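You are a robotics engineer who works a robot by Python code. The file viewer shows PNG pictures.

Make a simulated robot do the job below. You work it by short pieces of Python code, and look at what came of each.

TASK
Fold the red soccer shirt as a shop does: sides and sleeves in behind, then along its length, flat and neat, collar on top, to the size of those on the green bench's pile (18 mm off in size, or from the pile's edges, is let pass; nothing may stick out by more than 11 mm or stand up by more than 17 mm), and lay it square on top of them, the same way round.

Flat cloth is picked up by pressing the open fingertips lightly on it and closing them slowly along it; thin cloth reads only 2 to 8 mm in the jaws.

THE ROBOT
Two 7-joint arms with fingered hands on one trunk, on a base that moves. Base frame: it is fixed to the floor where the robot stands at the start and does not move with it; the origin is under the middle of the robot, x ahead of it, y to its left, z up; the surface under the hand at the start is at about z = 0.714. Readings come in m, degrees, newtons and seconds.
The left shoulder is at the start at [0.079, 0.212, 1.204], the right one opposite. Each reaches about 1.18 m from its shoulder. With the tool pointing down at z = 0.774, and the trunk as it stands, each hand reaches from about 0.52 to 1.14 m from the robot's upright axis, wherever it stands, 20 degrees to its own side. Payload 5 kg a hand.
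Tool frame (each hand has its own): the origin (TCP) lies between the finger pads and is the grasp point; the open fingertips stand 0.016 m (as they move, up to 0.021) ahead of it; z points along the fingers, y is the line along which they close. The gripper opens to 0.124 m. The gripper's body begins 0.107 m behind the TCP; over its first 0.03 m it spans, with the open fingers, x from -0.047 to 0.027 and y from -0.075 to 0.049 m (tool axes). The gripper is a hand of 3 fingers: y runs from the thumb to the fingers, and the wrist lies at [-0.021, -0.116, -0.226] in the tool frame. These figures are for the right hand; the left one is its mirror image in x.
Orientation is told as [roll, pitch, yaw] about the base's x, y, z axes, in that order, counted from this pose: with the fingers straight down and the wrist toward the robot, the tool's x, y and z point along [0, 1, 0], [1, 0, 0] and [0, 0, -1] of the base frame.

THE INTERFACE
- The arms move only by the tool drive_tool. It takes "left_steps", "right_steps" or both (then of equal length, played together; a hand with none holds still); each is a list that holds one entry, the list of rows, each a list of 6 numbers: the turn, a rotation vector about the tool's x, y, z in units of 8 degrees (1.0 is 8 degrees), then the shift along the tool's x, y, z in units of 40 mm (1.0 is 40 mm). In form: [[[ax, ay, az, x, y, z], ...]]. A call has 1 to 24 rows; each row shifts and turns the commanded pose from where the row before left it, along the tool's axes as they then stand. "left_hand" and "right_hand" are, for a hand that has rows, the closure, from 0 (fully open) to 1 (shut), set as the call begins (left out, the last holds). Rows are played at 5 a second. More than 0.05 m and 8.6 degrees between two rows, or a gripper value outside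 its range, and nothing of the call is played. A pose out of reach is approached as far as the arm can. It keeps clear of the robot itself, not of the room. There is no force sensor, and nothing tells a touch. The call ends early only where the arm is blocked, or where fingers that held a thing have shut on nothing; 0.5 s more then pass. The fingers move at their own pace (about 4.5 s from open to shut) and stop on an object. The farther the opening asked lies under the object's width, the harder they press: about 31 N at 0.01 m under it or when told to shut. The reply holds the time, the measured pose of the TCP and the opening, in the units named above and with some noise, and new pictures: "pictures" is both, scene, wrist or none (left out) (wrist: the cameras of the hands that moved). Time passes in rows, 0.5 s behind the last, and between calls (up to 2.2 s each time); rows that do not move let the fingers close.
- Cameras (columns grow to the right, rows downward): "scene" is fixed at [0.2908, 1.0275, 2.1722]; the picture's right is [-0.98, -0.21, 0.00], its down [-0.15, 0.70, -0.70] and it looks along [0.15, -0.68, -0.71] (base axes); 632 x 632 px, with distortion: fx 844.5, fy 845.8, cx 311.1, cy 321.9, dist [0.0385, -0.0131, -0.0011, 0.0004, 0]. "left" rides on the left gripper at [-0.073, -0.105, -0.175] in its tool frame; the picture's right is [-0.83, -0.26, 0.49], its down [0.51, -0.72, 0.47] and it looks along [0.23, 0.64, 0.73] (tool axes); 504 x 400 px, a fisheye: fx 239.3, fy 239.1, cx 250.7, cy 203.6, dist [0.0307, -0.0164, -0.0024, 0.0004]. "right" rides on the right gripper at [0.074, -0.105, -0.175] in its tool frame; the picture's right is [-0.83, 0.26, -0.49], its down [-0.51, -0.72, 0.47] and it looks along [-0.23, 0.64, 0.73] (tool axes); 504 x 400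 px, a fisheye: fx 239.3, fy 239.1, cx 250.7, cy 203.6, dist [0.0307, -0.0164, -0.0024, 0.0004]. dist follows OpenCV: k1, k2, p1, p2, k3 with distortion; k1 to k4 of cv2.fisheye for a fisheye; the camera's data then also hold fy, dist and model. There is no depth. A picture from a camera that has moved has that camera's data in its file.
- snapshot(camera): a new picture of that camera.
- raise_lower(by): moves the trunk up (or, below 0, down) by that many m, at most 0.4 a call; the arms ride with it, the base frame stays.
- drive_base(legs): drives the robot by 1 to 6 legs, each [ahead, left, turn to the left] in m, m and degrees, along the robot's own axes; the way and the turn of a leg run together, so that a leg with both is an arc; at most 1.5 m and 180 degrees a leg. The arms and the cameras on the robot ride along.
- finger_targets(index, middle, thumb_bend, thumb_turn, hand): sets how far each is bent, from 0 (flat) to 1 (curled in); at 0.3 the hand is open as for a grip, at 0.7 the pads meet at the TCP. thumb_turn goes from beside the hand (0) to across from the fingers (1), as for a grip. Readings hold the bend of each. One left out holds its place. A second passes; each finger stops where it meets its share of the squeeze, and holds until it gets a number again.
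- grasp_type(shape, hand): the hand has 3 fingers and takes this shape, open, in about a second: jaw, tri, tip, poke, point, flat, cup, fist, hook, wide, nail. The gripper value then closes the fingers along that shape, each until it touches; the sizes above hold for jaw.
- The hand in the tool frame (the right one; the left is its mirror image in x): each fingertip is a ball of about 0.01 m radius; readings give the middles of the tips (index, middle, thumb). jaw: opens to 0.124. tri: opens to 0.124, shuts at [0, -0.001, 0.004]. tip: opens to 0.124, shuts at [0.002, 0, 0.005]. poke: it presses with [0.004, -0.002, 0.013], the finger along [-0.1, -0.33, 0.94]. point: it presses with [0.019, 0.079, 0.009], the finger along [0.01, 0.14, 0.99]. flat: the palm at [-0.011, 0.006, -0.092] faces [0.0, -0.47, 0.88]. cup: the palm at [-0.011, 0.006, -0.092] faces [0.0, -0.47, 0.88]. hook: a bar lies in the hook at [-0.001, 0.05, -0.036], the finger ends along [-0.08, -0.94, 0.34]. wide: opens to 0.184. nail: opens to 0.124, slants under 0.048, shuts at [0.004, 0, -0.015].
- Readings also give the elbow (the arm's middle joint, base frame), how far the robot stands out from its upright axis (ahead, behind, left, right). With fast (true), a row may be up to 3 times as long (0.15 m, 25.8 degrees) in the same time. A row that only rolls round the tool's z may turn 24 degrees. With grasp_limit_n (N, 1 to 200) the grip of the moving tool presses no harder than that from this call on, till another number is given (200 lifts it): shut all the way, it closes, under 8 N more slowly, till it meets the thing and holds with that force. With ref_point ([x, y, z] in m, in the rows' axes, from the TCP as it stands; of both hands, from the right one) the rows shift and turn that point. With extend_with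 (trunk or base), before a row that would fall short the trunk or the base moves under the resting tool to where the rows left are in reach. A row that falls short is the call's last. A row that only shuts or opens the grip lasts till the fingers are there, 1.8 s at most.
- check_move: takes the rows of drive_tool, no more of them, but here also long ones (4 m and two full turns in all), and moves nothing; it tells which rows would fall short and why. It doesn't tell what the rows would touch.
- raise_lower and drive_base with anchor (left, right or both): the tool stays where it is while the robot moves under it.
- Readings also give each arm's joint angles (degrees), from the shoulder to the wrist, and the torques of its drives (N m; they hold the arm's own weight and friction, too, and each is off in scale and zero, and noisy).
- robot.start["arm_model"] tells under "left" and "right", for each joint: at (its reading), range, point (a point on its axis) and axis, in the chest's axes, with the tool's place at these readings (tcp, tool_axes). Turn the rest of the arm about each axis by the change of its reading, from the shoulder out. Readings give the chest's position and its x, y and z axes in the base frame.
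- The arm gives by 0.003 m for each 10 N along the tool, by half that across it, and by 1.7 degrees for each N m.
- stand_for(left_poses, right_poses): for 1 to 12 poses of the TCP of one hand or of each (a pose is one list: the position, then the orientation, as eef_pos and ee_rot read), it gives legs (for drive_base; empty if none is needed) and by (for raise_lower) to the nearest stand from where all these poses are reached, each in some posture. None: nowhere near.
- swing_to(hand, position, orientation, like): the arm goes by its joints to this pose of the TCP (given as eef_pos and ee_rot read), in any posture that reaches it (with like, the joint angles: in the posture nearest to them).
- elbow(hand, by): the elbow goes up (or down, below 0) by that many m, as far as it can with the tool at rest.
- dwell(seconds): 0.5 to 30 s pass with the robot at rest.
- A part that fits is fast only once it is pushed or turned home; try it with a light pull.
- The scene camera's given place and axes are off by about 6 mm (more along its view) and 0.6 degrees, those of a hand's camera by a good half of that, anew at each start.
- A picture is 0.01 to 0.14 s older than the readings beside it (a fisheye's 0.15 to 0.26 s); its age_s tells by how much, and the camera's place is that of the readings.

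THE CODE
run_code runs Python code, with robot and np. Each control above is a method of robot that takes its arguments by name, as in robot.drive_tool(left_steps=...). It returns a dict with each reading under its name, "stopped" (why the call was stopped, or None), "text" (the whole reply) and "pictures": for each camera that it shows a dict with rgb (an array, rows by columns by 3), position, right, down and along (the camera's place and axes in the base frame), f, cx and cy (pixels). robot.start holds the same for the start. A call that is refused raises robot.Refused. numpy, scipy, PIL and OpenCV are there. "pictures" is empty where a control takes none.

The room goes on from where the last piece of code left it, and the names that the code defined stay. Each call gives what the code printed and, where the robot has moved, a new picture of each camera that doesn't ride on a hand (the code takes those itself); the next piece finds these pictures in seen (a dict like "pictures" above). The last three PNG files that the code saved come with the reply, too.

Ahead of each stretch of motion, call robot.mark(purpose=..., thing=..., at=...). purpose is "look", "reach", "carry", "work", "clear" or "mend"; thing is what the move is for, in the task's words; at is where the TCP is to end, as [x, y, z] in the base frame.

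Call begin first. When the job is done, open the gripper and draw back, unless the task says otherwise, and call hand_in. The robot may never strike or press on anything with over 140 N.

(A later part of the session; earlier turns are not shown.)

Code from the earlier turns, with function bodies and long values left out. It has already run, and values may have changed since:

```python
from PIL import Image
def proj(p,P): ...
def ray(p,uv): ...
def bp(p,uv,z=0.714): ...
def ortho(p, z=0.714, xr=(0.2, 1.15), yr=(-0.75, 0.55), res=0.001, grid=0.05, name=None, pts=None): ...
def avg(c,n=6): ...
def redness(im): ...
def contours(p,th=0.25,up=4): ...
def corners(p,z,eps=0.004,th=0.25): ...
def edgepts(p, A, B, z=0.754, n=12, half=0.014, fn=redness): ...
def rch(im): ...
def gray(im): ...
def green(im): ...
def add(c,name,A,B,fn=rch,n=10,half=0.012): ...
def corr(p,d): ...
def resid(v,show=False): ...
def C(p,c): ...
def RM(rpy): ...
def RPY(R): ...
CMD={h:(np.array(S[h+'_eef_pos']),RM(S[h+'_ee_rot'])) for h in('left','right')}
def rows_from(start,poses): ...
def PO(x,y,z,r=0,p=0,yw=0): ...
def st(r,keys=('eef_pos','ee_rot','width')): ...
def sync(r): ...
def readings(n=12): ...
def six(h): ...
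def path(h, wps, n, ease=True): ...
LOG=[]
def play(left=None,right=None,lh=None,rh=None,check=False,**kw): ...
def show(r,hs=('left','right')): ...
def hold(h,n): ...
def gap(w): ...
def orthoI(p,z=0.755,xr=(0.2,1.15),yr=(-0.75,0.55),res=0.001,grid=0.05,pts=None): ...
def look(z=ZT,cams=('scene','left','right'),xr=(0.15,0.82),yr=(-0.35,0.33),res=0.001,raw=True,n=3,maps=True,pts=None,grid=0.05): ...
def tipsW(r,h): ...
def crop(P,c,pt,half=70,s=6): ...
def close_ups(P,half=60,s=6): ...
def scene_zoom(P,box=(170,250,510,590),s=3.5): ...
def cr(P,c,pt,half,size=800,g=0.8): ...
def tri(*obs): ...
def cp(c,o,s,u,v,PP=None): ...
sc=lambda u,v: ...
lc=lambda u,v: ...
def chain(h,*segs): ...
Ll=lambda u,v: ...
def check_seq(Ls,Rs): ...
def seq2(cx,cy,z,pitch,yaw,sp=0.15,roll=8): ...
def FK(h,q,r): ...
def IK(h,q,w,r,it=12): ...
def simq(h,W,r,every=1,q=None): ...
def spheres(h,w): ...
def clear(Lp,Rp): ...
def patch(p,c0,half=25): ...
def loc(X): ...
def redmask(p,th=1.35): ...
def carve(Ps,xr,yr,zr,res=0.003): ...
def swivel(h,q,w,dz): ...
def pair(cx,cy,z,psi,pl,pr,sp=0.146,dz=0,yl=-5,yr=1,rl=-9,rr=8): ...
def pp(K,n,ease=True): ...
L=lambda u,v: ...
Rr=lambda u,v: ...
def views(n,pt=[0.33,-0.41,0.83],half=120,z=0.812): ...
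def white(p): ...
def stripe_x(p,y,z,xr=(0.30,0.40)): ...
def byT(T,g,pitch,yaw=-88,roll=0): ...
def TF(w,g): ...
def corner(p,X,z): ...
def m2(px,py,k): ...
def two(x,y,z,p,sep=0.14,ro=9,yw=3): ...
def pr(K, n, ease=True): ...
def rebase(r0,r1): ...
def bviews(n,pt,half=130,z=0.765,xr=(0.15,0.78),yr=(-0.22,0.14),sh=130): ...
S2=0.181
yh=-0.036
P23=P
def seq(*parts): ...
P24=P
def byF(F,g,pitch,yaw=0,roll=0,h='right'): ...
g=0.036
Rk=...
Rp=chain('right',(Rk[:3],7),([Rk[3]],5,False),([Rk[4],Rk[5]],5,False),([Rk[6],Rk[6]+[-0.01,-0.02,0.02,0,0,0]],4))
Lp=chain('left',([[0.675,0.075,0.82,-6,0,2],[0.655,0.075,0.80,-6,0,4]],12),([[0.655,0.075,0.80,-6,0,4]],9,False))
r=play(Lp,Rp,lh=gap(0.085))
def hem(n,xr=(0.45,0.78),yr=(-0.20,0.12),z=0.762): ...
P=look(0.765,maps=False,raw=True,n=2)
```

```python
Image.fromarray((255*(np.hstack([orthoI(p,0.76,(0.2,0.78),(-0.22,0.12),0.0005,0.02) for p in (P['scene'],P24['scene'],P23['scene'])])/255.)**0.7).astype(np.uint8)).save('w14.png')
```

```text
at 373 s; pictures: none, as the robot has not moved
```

View /workdir/runs/start0/w14.png

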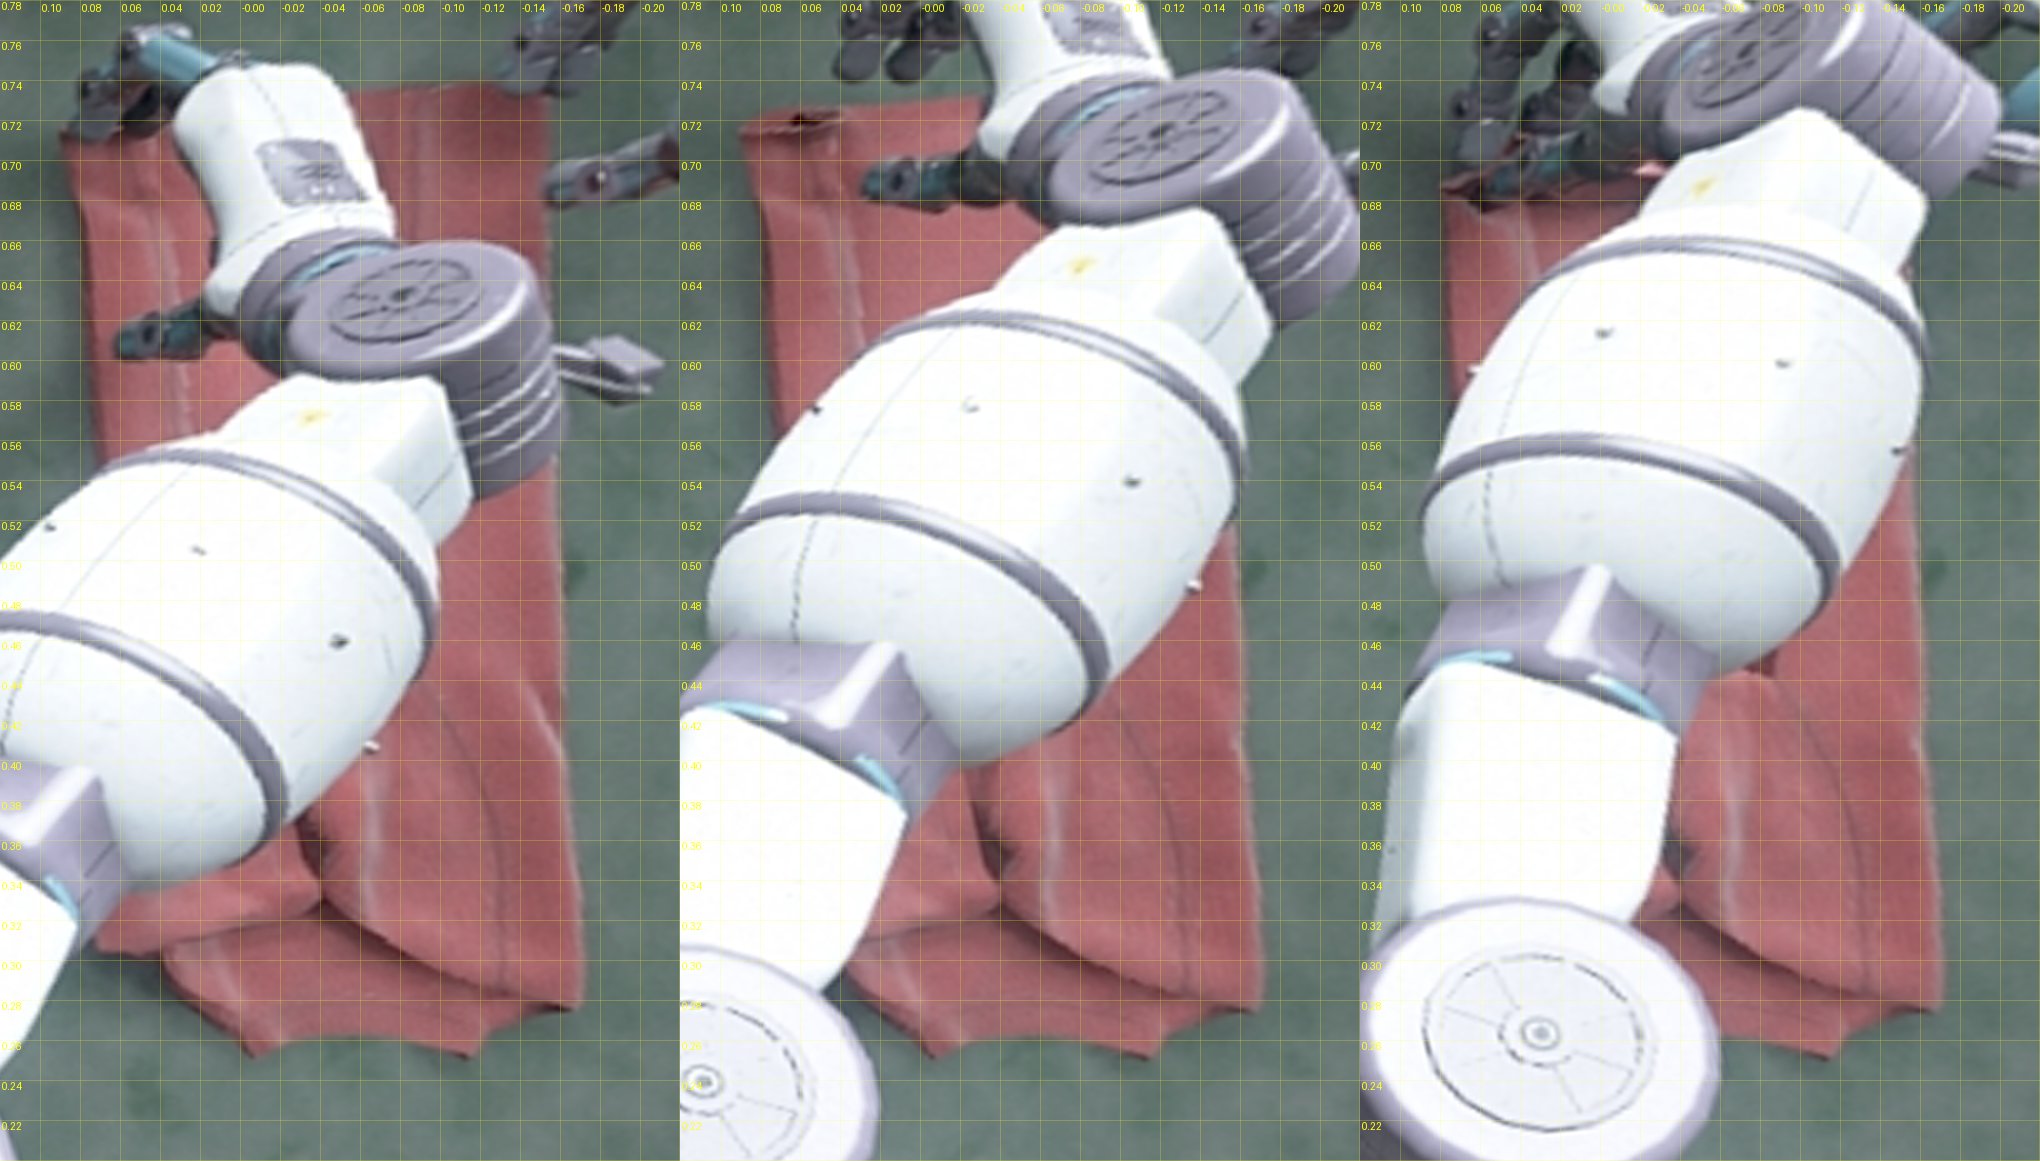

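```python
Lp=chain('left',([[0.653,0.063,0.788,-2,0,4],[0.652,0.056,0.7758,0,0,4]],7),([[0.652,0.056,0.7758,0,0,4]],1,False),([[0.654,0.021,0.7755,0,0,4]],8))
Rp=path('right',[[0.66,-0.20,0.85,6,8,3],[0.50,-0.21,0.865,6,2,3],[0.36,-0.17,0.85,4,0,3]],16)
print(clear(Lp,Rp))
robot.mark(purpose='mend',thing='red soccer shirt (draw the left flap in at the hem)',at=[0.656,-0.016,0.776])
r=play(Lp,Rp); show(r); print(tipsW(r,'left').round(4))
P=look(0.765,maps=False,raw=True,n=2); hem(2,xr=(0.22,0.78))
```

```text
[np.float64(0.072), np.float64(0.084), np.float64(0.099), np.float64(0.111), np.float64(0.115), np.float64(0.117), np.float64(0.126), np.float64(0.143), np.float64(0.138), np.float64(0.134), np.float64(0.128), np.float64(0.123), np.float64(0.121), np.float64(0.123), np.float64(0.126), np.float64(0.131)]
t 376.5 None
left cmd [0.654  0.021  0.7755] [0. 0. 4.] | is [0.6552, 0.0202, 0.779] [-0.2, -0.3, 3.9] w 0.0854
   tips [[-0.009, 0.0514, 0.0046], [0.0144, 0.0519, 0.0056], [0.0, -0.0534, 0.0039]] bend [0.43, 0.43, 0.42, 0.99]
   q [78.8, 19.9, -76.5, 69.6, 29.1, -61.4, 63.4] tau [35.37, 2.03, 16.96, 5.5, -1.0, 0.85, 0.4] elb [0.2252, 0.3391, 1.0822]
right cmd [ 0.36 -0.17  0.85] [4. 0. 3.] | is [0.3609, -0.1698, 0.8515] [4.0, -0.3, 2.5] w 0.0365
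   tips [[0.0077, 0.0273, 0.0054], [-0.0145, 0.0274, 0.0048], [-0.0008, -0.0293, 0.0031]] bend [0.58, 0.58, 0.58, 1.0]
   q [41.3, 47.9, -42.6, 125.5, 23.4, -75.6, 54.0] tau [22.92, 16.2, 14.26, 10.11, -0.94, 0.95, 0.1] elb [-0.031, -0.5511, 1.007]
[[0.7071 0.0147 0.7747]
 [0.706  0.0381 0.7736]
 [0.6019 0.0166 0.7748]]
at 377 s; pictures: scene, hands.png, h2.png
```

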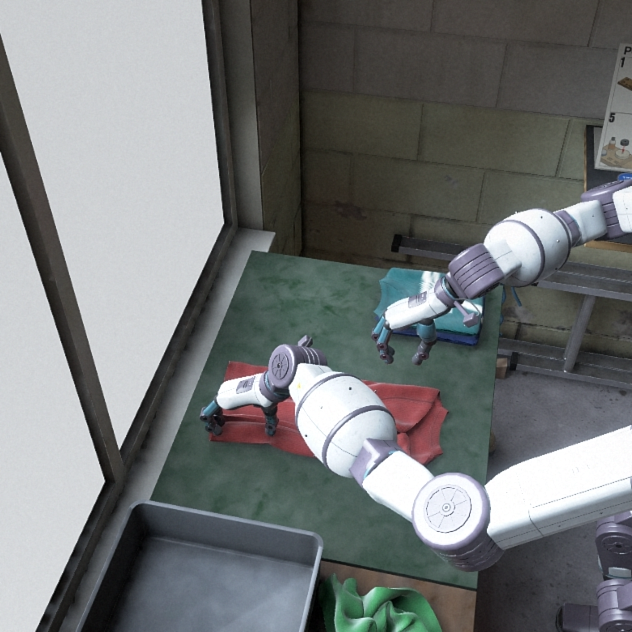

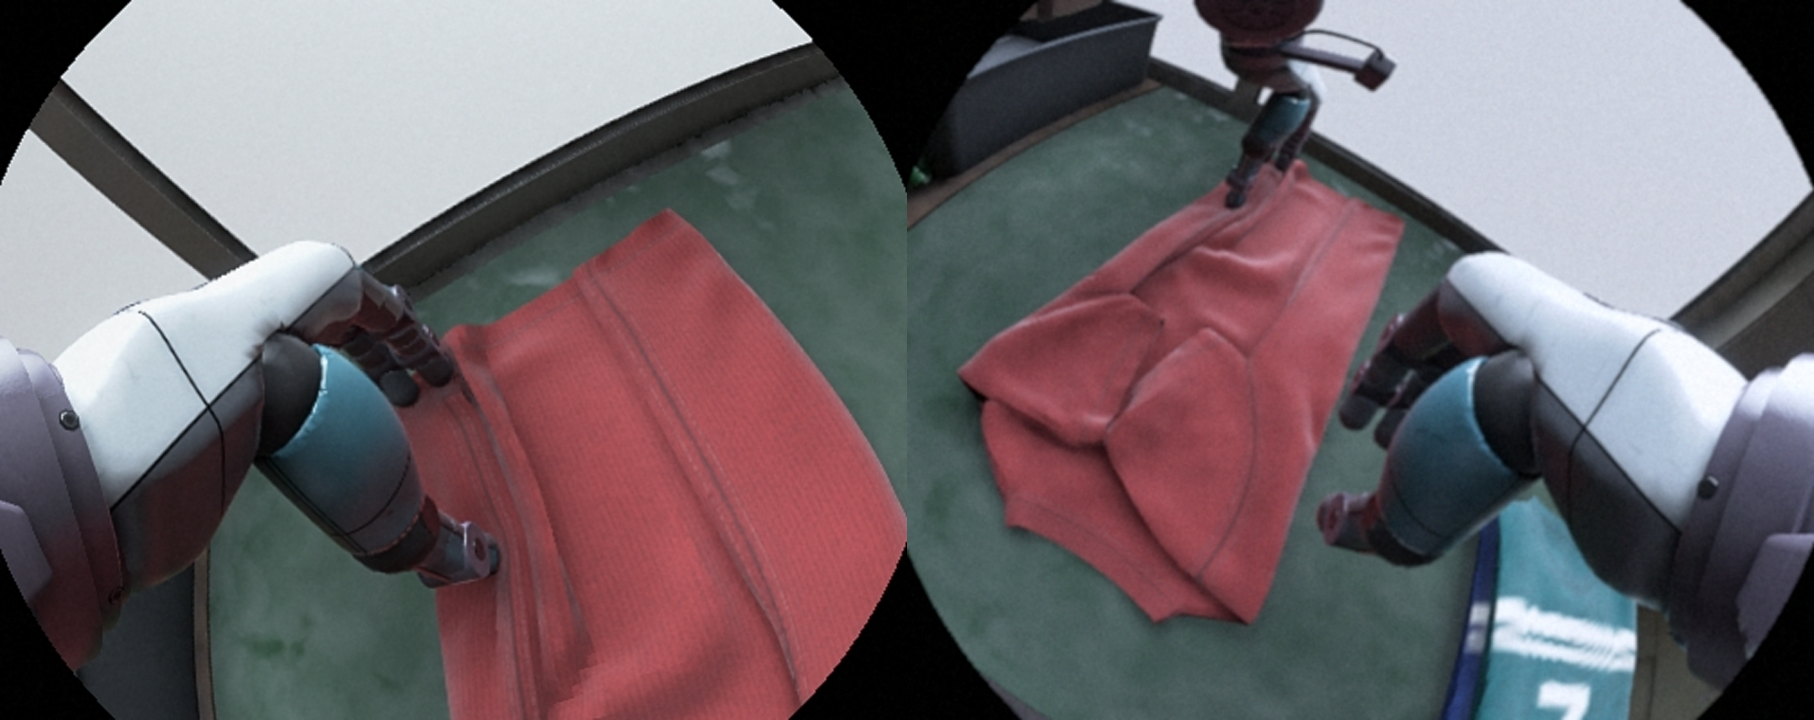

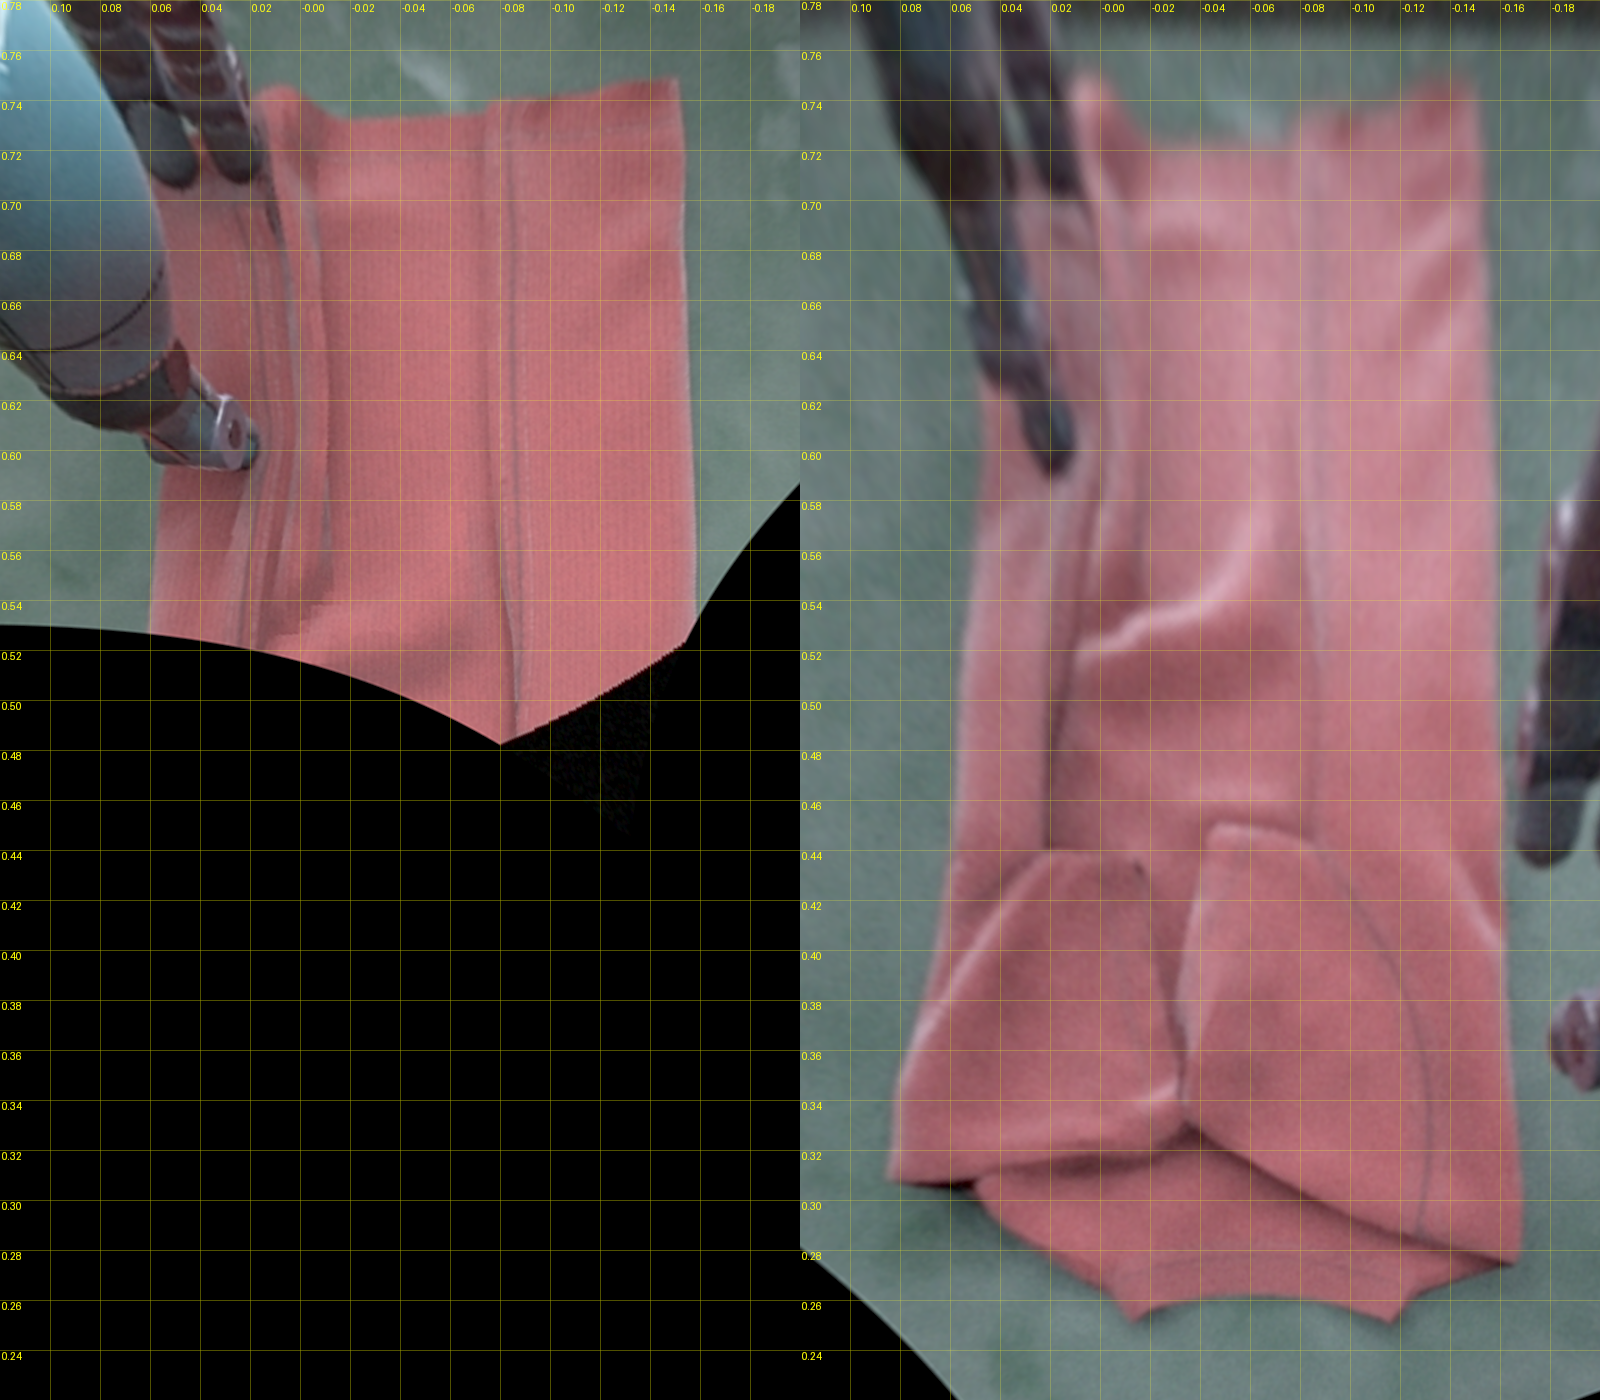

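```python
RS=[0.33,-0.128,0.777,0,0,3]
Rp=chain('right',([[0.335,-0.135,0.80,1,0,3],RS],8),([[0.332,-0.107,0.777,0,0,-2]],6),([[0.335,-0.105,0.795,0,-2,-2],[0.33,-0.07,0.825,0,-8,-3]],6))
Lp=chain('left',([[0.654,0.021,0.795,0,0,4],[0.66,0.03,0.815,0,0,2]],8),([[0.66,0.03,0.815,0,0,2]],12,False))
print(min(clear(Lp,Rp)))
robot.mark(purpose='mend',thing='red soccer shirt (draw the right sleeve in)',at=[0.332,-0.107,0.777])
r=play(Lp,Rp); show(r)
P=look(0.765,maps=False,raw=True,n=3); P25=P; hem(3,xr=(0.22,0.78))
```

```text
0.133
t 380.9 None
left cmd [0.66  0.03  0.815] [0. 0. 2.] | is [0.6612, 0.0292, 0.8183] [-0.2, -0.3, 1.9] w 0.0854
   tips [[-0.009, 0.0514, 0.0046], [0.0144, 0.0519, 0.0056], [0.0, -0.0534, 0.0039]] bend [0.43, 0.43, 0.42, 0.99]
   q [81.2, 22.0, -76.0, 72.4, 32.3, -62.6, 60.2] tau [35.63, 2.1, 16.91, 6.29, -0.85, 0.95, 0.37] elb [0.2311, 0.356, 1.1008]
right cmd [ 0.33  -0.07   0.825] [-0. -8. -3.] | is [0.3311, -0.0697, 0.8264] [0.1, -7.9, -3.3] w 0.0365
   tips [[0.0077, 0.0273, 0.0054], [-0.0145, 0.0274, 0.0048], [-0.0008, -0.0293, 0.0031]] bend [0.58, 0.58, 0.58, 1.0]
   q [39.0, 34.5, -52.3, 127.2, -2.7, -87.0, 62.1] tau [19.6, 8.24, 10.85, 12.4, -1.32, 0.97, 0.22] elb [-0.024, -0.46, 0.931]
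at 381 s; pictures: scene, hands.png, h3.png
```

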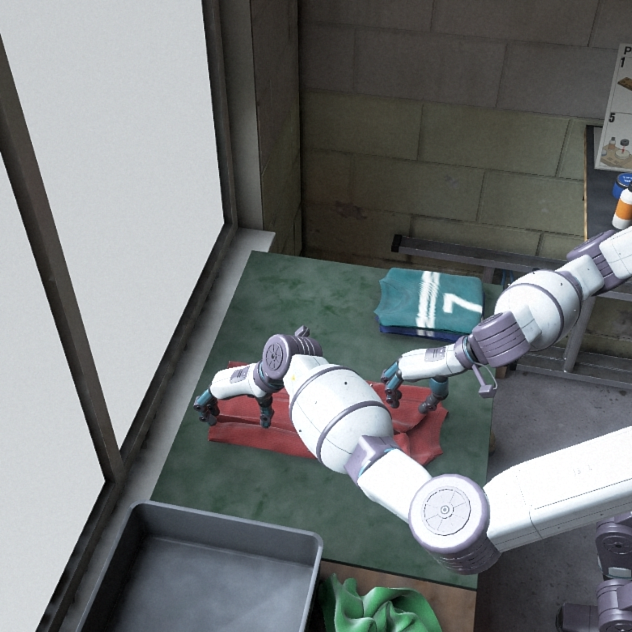

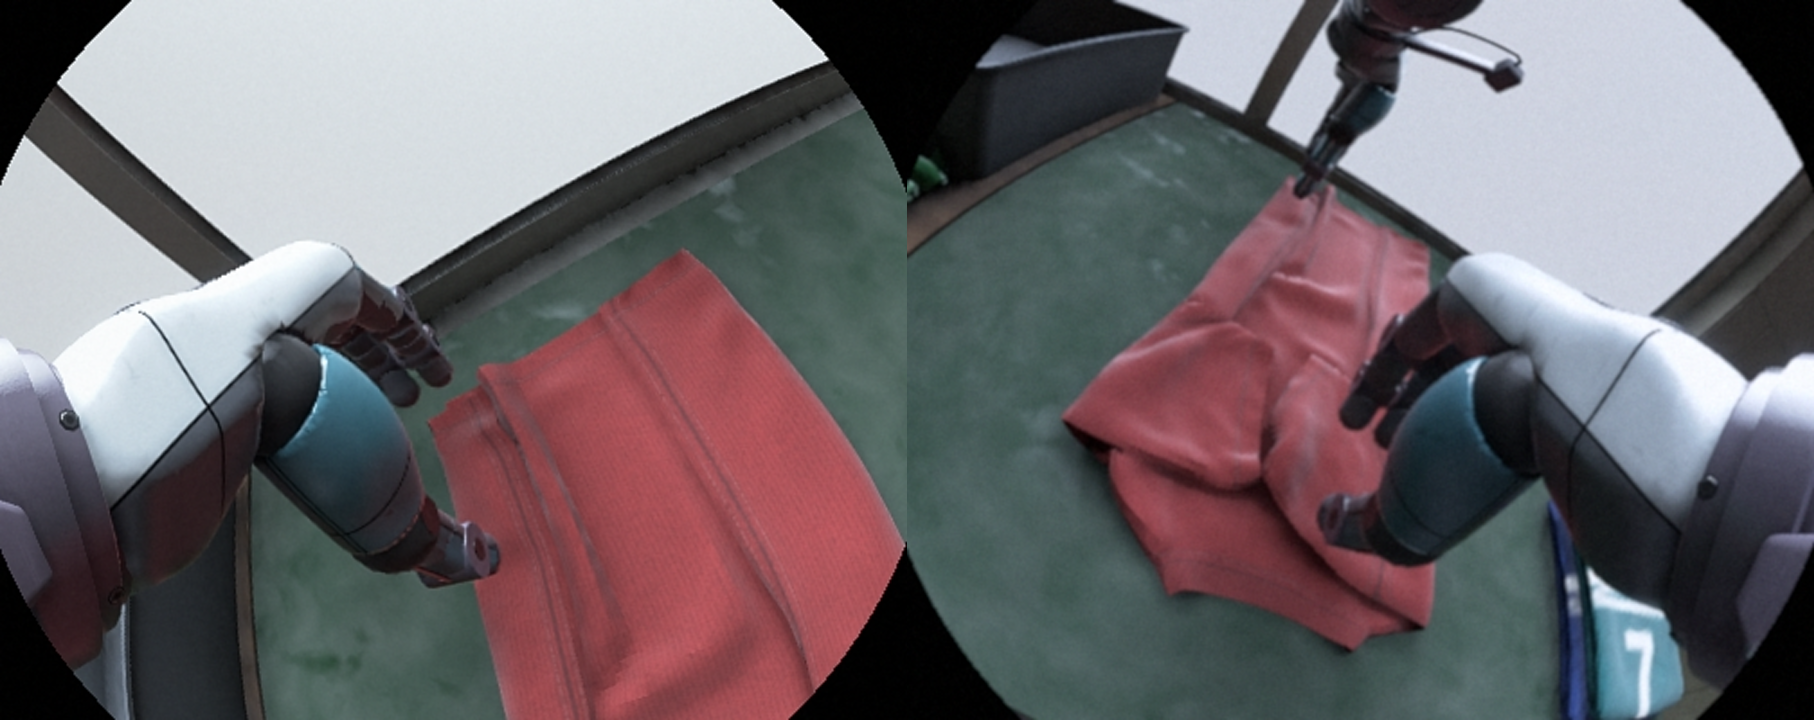

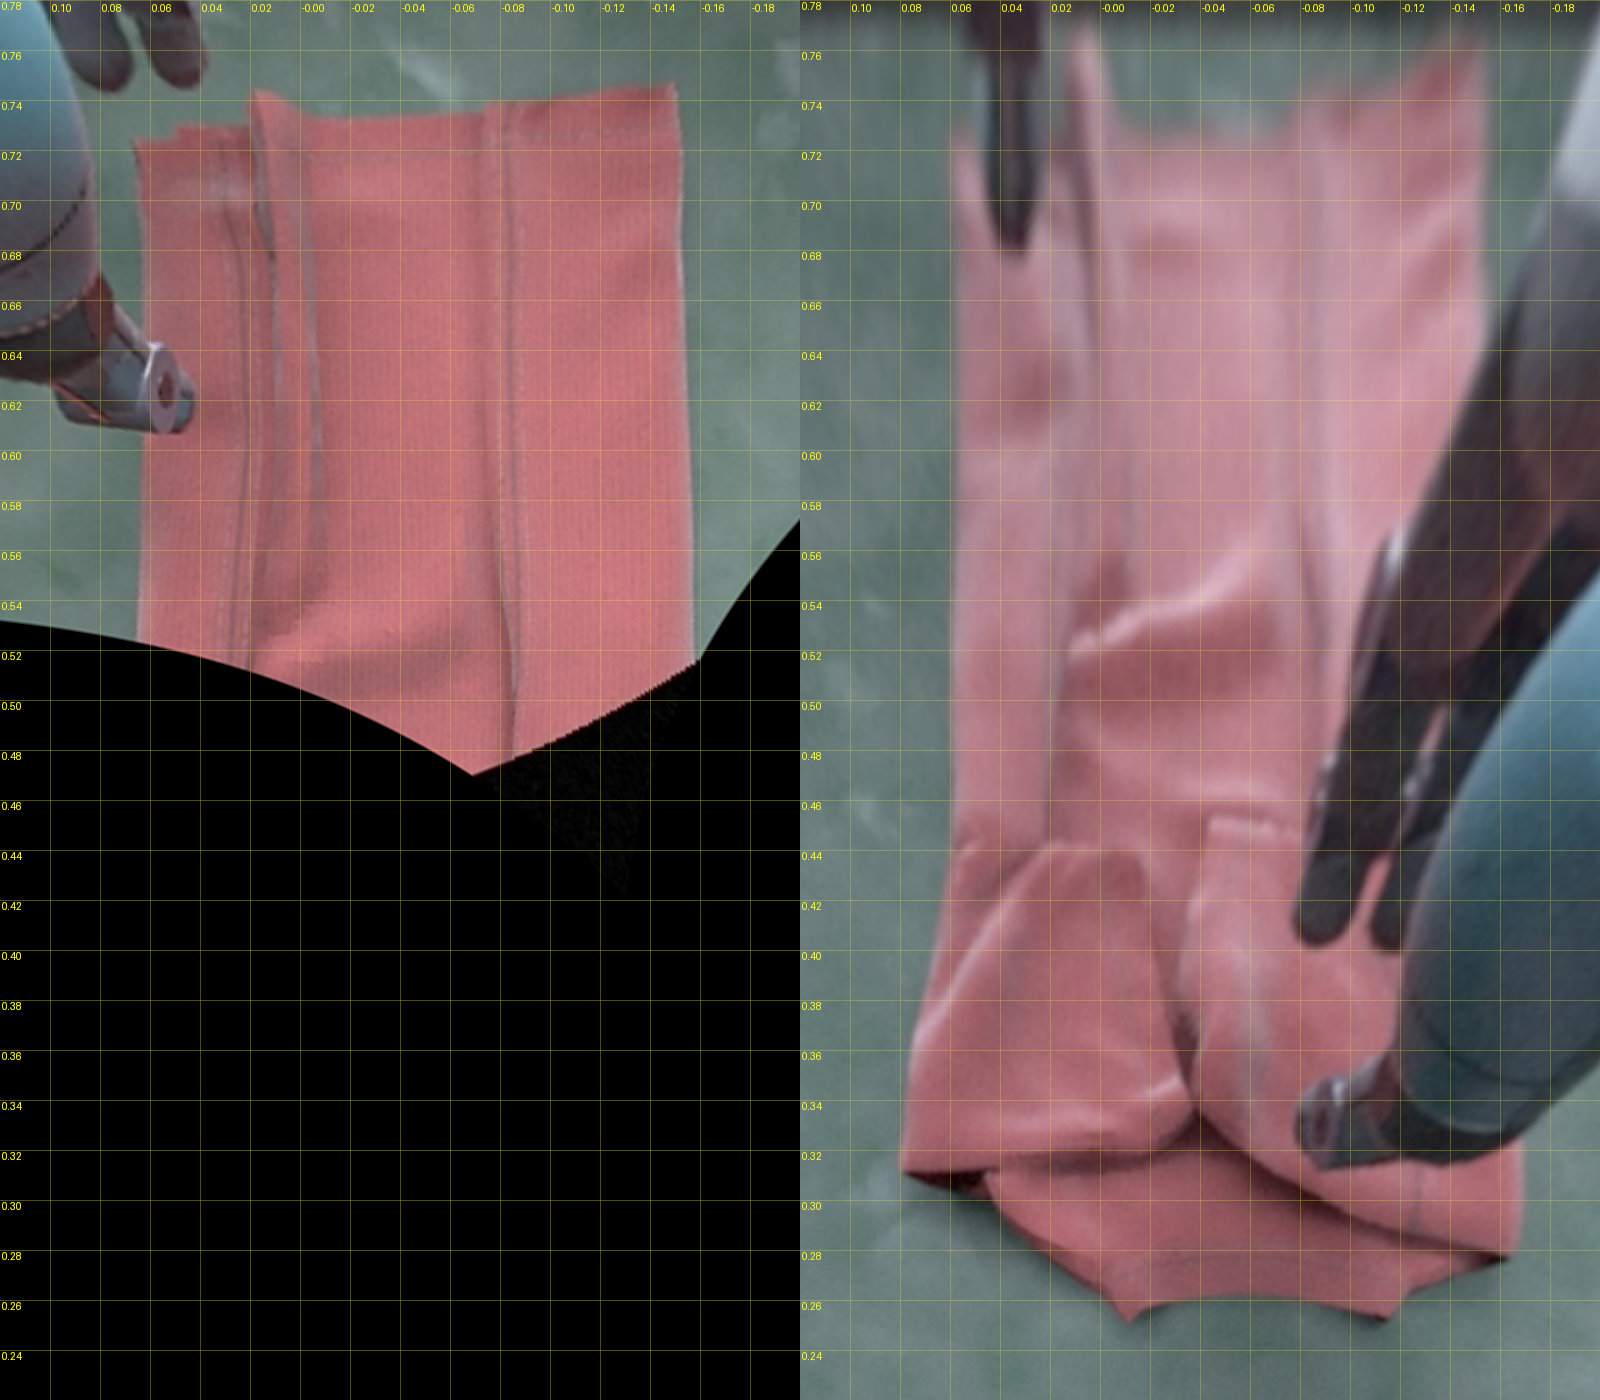

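```python
g=0.034
A1=byT([0.664,0.078,0.768],g,-3,-72,4); print(A1.round(4),TF(A1,g))
R_=RM(A1[3:]); print((A1[:3]+np.array([[-0.009,g/2+0.0098,0.005],[0.015,g/2+0.0098,0.005]])@R_.T).round(4))
Lp=path('left',[[0.668,0.05,0.812,3,-3,-50],A1+[0,0,0.018,0,0,0],A1],14)
q=simq('left',list(Lp)+[A1+[0.01,-0.05,0.02,0,10,0]],r,4); play(Lp,None,check=True)
```

```text
[  0.6722   0.052    0.7734   4.      -3.     -72.    ] (array([0.664, 0.078, 0.768]), array([0.6837, 0.0273, 0.7701]))
[[0.6723 0.0236 0.7692]
 [0.6951 0.0311 0.7709]]
left [ 0.66   0.032  0.815  0.214 -0.315 -1.258] q [ 81.  23. -76.  72.  34. -61.  57.] e 0.0 elb [0.23 0.36 1.1 ] wr [0.54 0.06 1.04]
left [  0.664   0.042   0.814   1.539  -2.065 -22.84 ] q [ 83.  26. -79.  72.  47. -47.  31.] e 0.0 elb [0.23 0.39 1.12] wr [0.56 0.1  1.04]
left [  0.668   0.05    0.812   3.039  -3.    -50.786] q [ 84.  26. -78.  63.  79. -40. -20.] e 0.0 elb [0.23 0.39 1.12] wr [0.59 0.15 1.03]
left [  0.672   0.052   0.791   4.     -3.    -72.   ] q [ 82.  20. -72.  48.  98. -51. -61.] e 0.0 elb [0.24 0.34 1.11] wr [0.64 0.17 1.01]
left [  0.682   0.002   0.793   4.      7.    -72.   ] q [ 87.  11. -78.  39.  92. -55. -54.] e 0.0 elb [0.27 0.26 1.14] wr [0.66 0.09 1.03]
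left_steps max step 0.017 8.0
['every row is in reach']
at 381 s; pictures: scene
```

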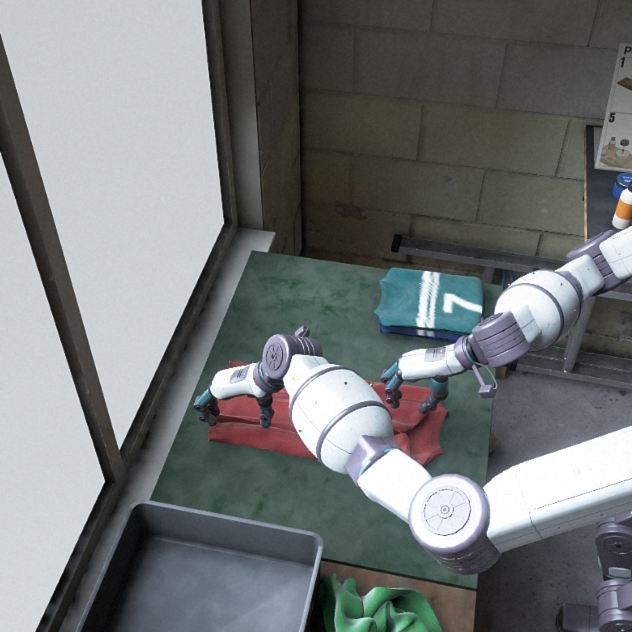

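```python
A1=byT([0.678,0.079,0.768],g,-4,-86,0); print(A1.round(4),TF(A1,g))
Lp=path('left',[[0.672,0.048,0.812,0,-3,-55],A1+[0,0,0.018,0,0,0],A1],16)
play(Lp,None,check=True)
robot.mark(purpose='mend',thing='red soccer shirt (left flap at the hem)',at=list(A1[:3].round(3)))
r=play(Lp,None,lh=gap(g)); show(r,('left',)); print(tipsW(r,'left').round(4))
P=look(0.765,maps=False,raw=False,n=3)
Image.fromarray(np.hstack([cr(P,'left',[0.68,0.03,0.77],90,900,0.55),cr(P,'scene',[0.66,0.02,0.77],50,900,0.6)])).save('w15.png')
```

```text
[  0.6799   0.0519   0.7739   0.      -4.     -86.    ] (array([0.678, 0.079, 0.768]), array([0.6848, 0.0251, 0.7708]))
left_steps max step 0.017 8.7
['every row is in reach']
Traceback (most recent call last):
  File "code170", line 6, in <module>
    r=play(Lp,None,lh=gap(g)); show(r,('left',)); print(tipsW(r,'left').round(4))
  File "code11", line 23, in play
    r=robot.drive_tool(**a,**kw); LOG.append(r)
Refused: row 11 steps farther than a row can; nothing moved
at 381 s; pictures: scene
```

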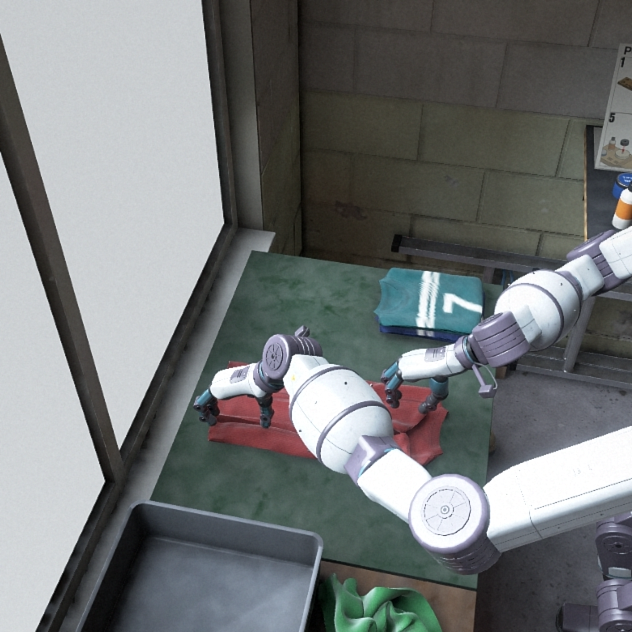

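```python
Lp=chain('left',([[0.672,0.048,0.812,0,-3,-50],A1+[0,0,0.012,0,0,0]],15),([A1],3))
r=play(Lp,None,lh=gap(g)); show(r,('left',)); print(tipsW(r,'left').round(4))
P=look(0.765,maps=False,raw=False,n=3)
Image.fromarray(np.hstack([cr(P,'left',[0.68,0.03,0.77],90,900,0.55),cr(P,'scene',[0.66,0.02,0.77],50,900,0.6)])).save('w15.png')
```

```text
t 385.1 None
left cmd [0.6799 0.0519 0.7739] [  0.  -4. -86.] | is [0.6791, 0.0501, 0.7771] [0.3, -4.2, -85.8] w 0.0339
   tips [[-0.0095, 0.0259, 0.0051], [0.0152, 0.0268, 0.0049], [0.0001, -0.0276, 0.0028]] bend [0.59, 0.59, 0.59, 1.0]
   q [87.4, 2.9, -64.6, 10.1, 106.1, -69.2, -94.2] tau [39.12, 1.73, 3.57, 5.78, 0.66, -0.36, 0.43] elb [0.2731, 0.201, 1.145]
[[0.6716 0.0233 0.7739]
 [0.6963 0.0242 0.7743]
 [0.6772 0.0774 0.7723]]
left origin 161 143 scale 5.0
scene origin 193 375 scale 9.0
at 385 s; pictures: scene, w15.png
```

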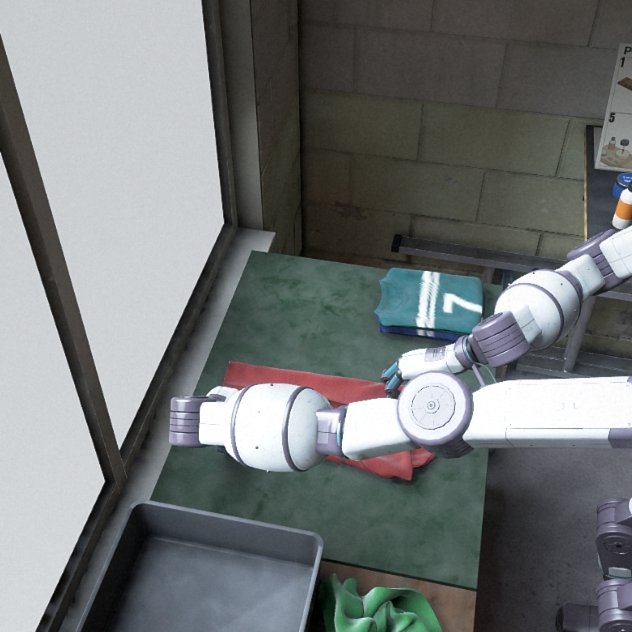

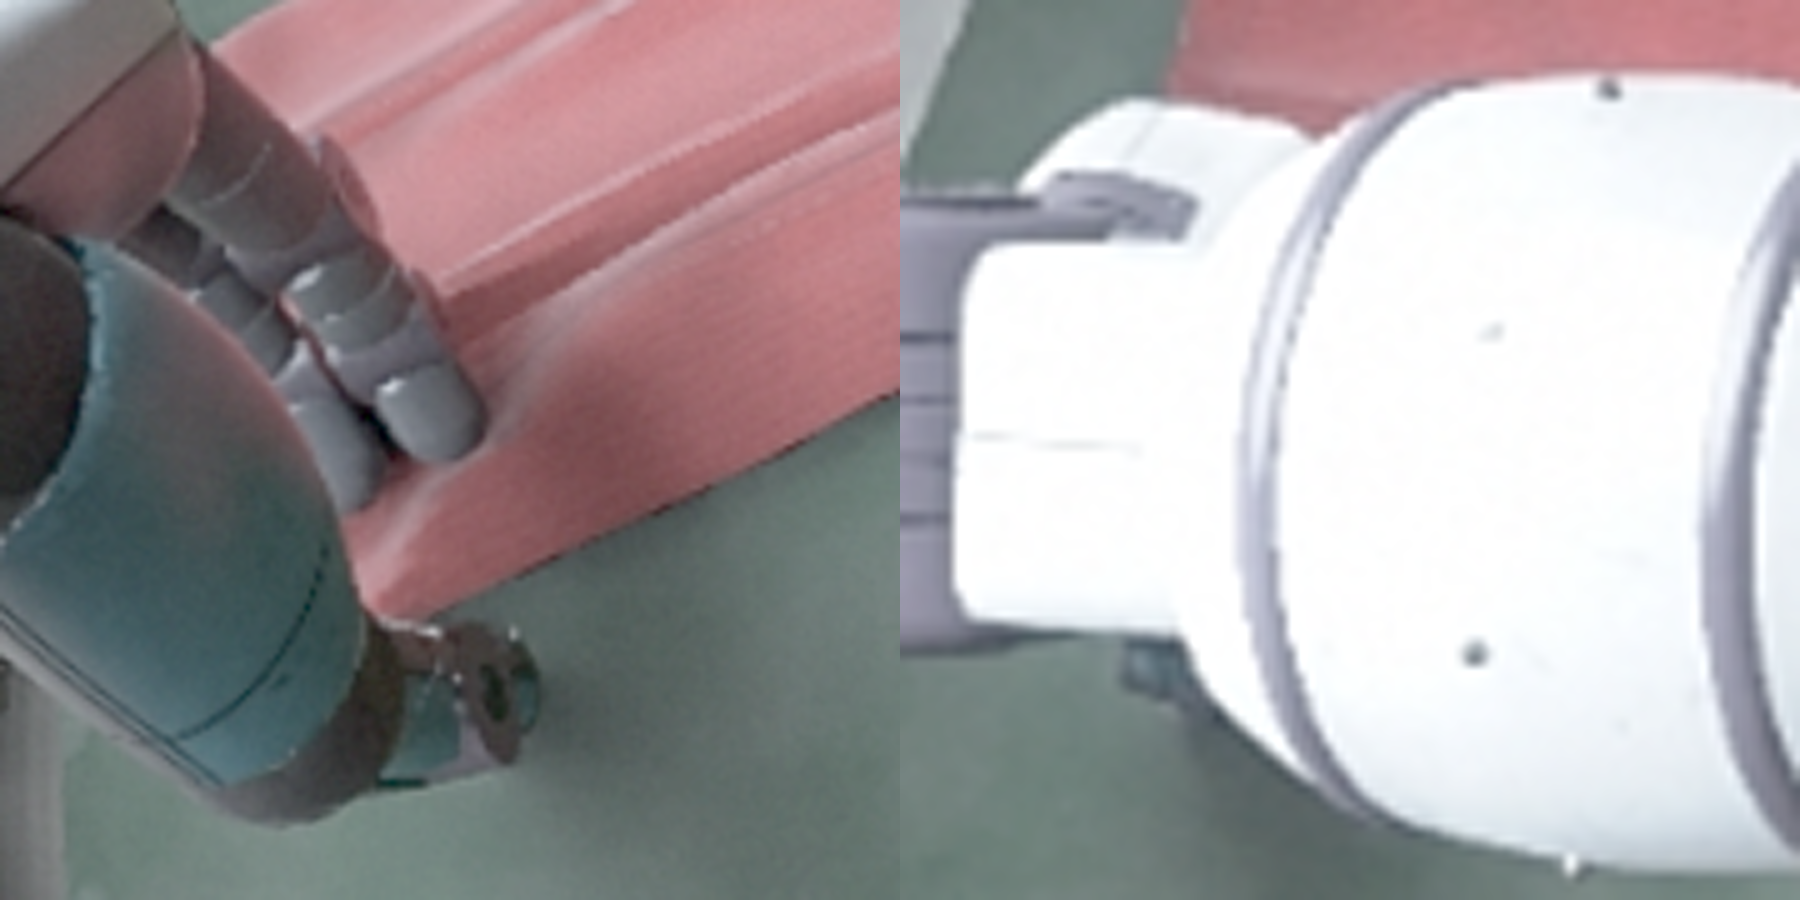

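```python
A2=A1+[-0.001,0.013,-0.0008,0,0,0]
Lp=chain('left',([A2],5,False),([A2],3,False),([A2+[-0.002,-0.012,0.024,4,2,5]],5))
r=play(Lp,None,lh=1.0); show(r,('left',)); print(tipsW(r,'left').round(4))
P=look(0.765,maps=False,raw=False,n=3)
Image.fromarray(np.hstack([cr(P,'left',[0.68,0.03,0.77],110,900,0.55),cr(P,'right',[0.64,0.02,0.78],50,900,0.6)])).save('w16.png')
```

```text
t 388.3 None
left cmd [0.6769 0.0529 0.7971] [  4.  -2. -81.] | is [0.6776, 0.0512, 0.8005] [4.0, -2.1, -80.8] w 0.0
   tips [[-0.0094, 0.0077, 0.0068], [0.0132, 0.0027, 0.0029], [0.0005, -0.0042, 0.0027]] bend [0.7, 0.72, 0.7, 1.0]
   q [83.2, 15.9, -66.9, 40.4, 98.3, -59.9, -72.9] tau [38.69, 2.34, 11.82, 6.34, 0.75, 0.37, 0.32] elb [0.2509, 0.3082, 1.115]
[[0.6701 0.0419 0.7933]
 [0.6912 0.0506 0.7986]
 [0.6776 0.0554 0.7977]]
left origin 153 129 scale 4.090909090909091
right origin 172 62 scale 9.0
at 388 s; pictures: scene, w16.png
```

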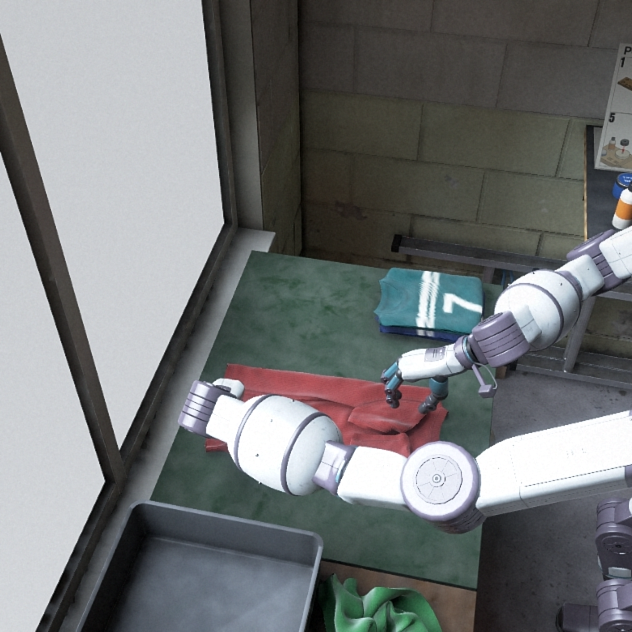

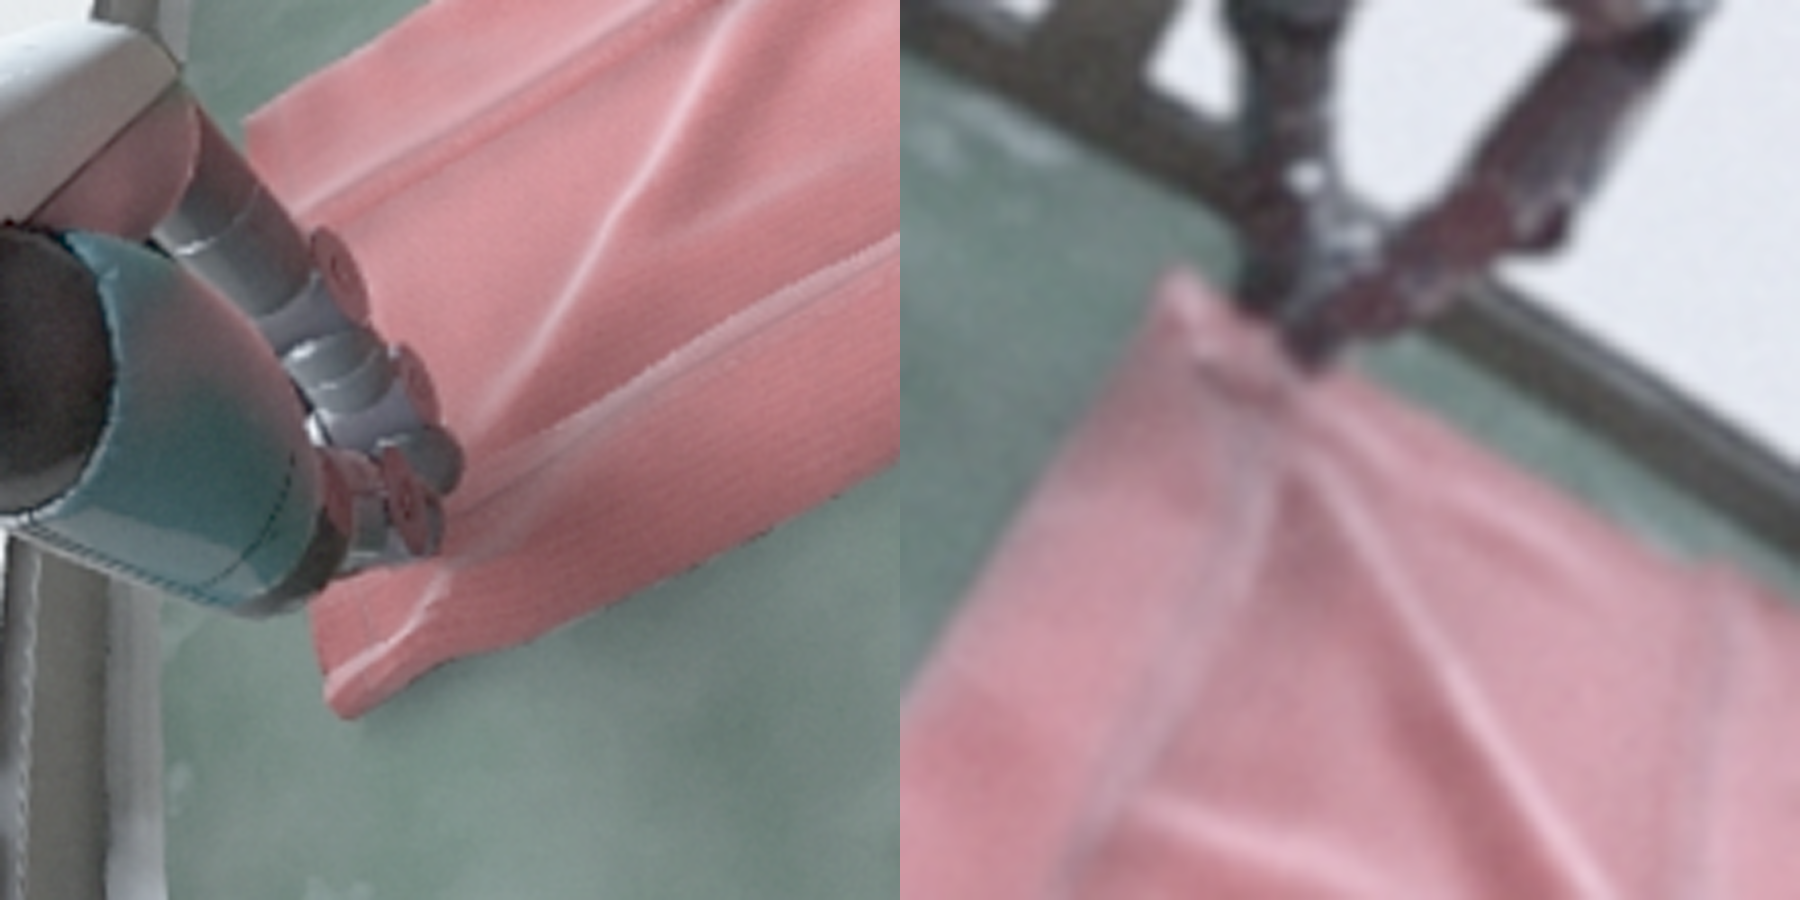

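```python
P=look(0.765,maps=False,raw=True,n=4); P26=P
Image.fromarray((255*(np.hstack([orthoI(P[c],0.76,(0.22,0.78),(-0.20,0.14),0.0005,0.02) for c in ('scene','left','right')])/255.)**0.7).astype(np.uint8)).save('w17.png')
for e in LOG[-4:]: print(e['clock'],e['left_eef_pos'],e['left_joint torques'],tipsW(e,'left')[:,2].round(4))
```

```text
376.5 [0.6552, 0.0202, 0.779] [35.37, 2.03, 16.96, 5.5, -1.0, 0.85, 0.4] [0.7747 0.7736 0.7748]
380.9 [0.6612, 0.0292, 0.8183] [35.63, 2.1, 16.91, 6.29, -0.85, 0.95, 0.37] [0.814  0.8129 0.8141]
385.1 [0.6791, 0.0501, 0.7771] [39.12, 1.73, 3.57, 5.78, 0.66, -0.36, 0.43] [0.7739 0.7743 0.7723]
388.3 [0.6776, 0.0512, 0.8005] [38.69, 2.34, 11.82, 6.34, 0.75, 0.37, 0.32] [0.7933 0.7986 0.7977]
at 388 s; pictures: hands.png
```

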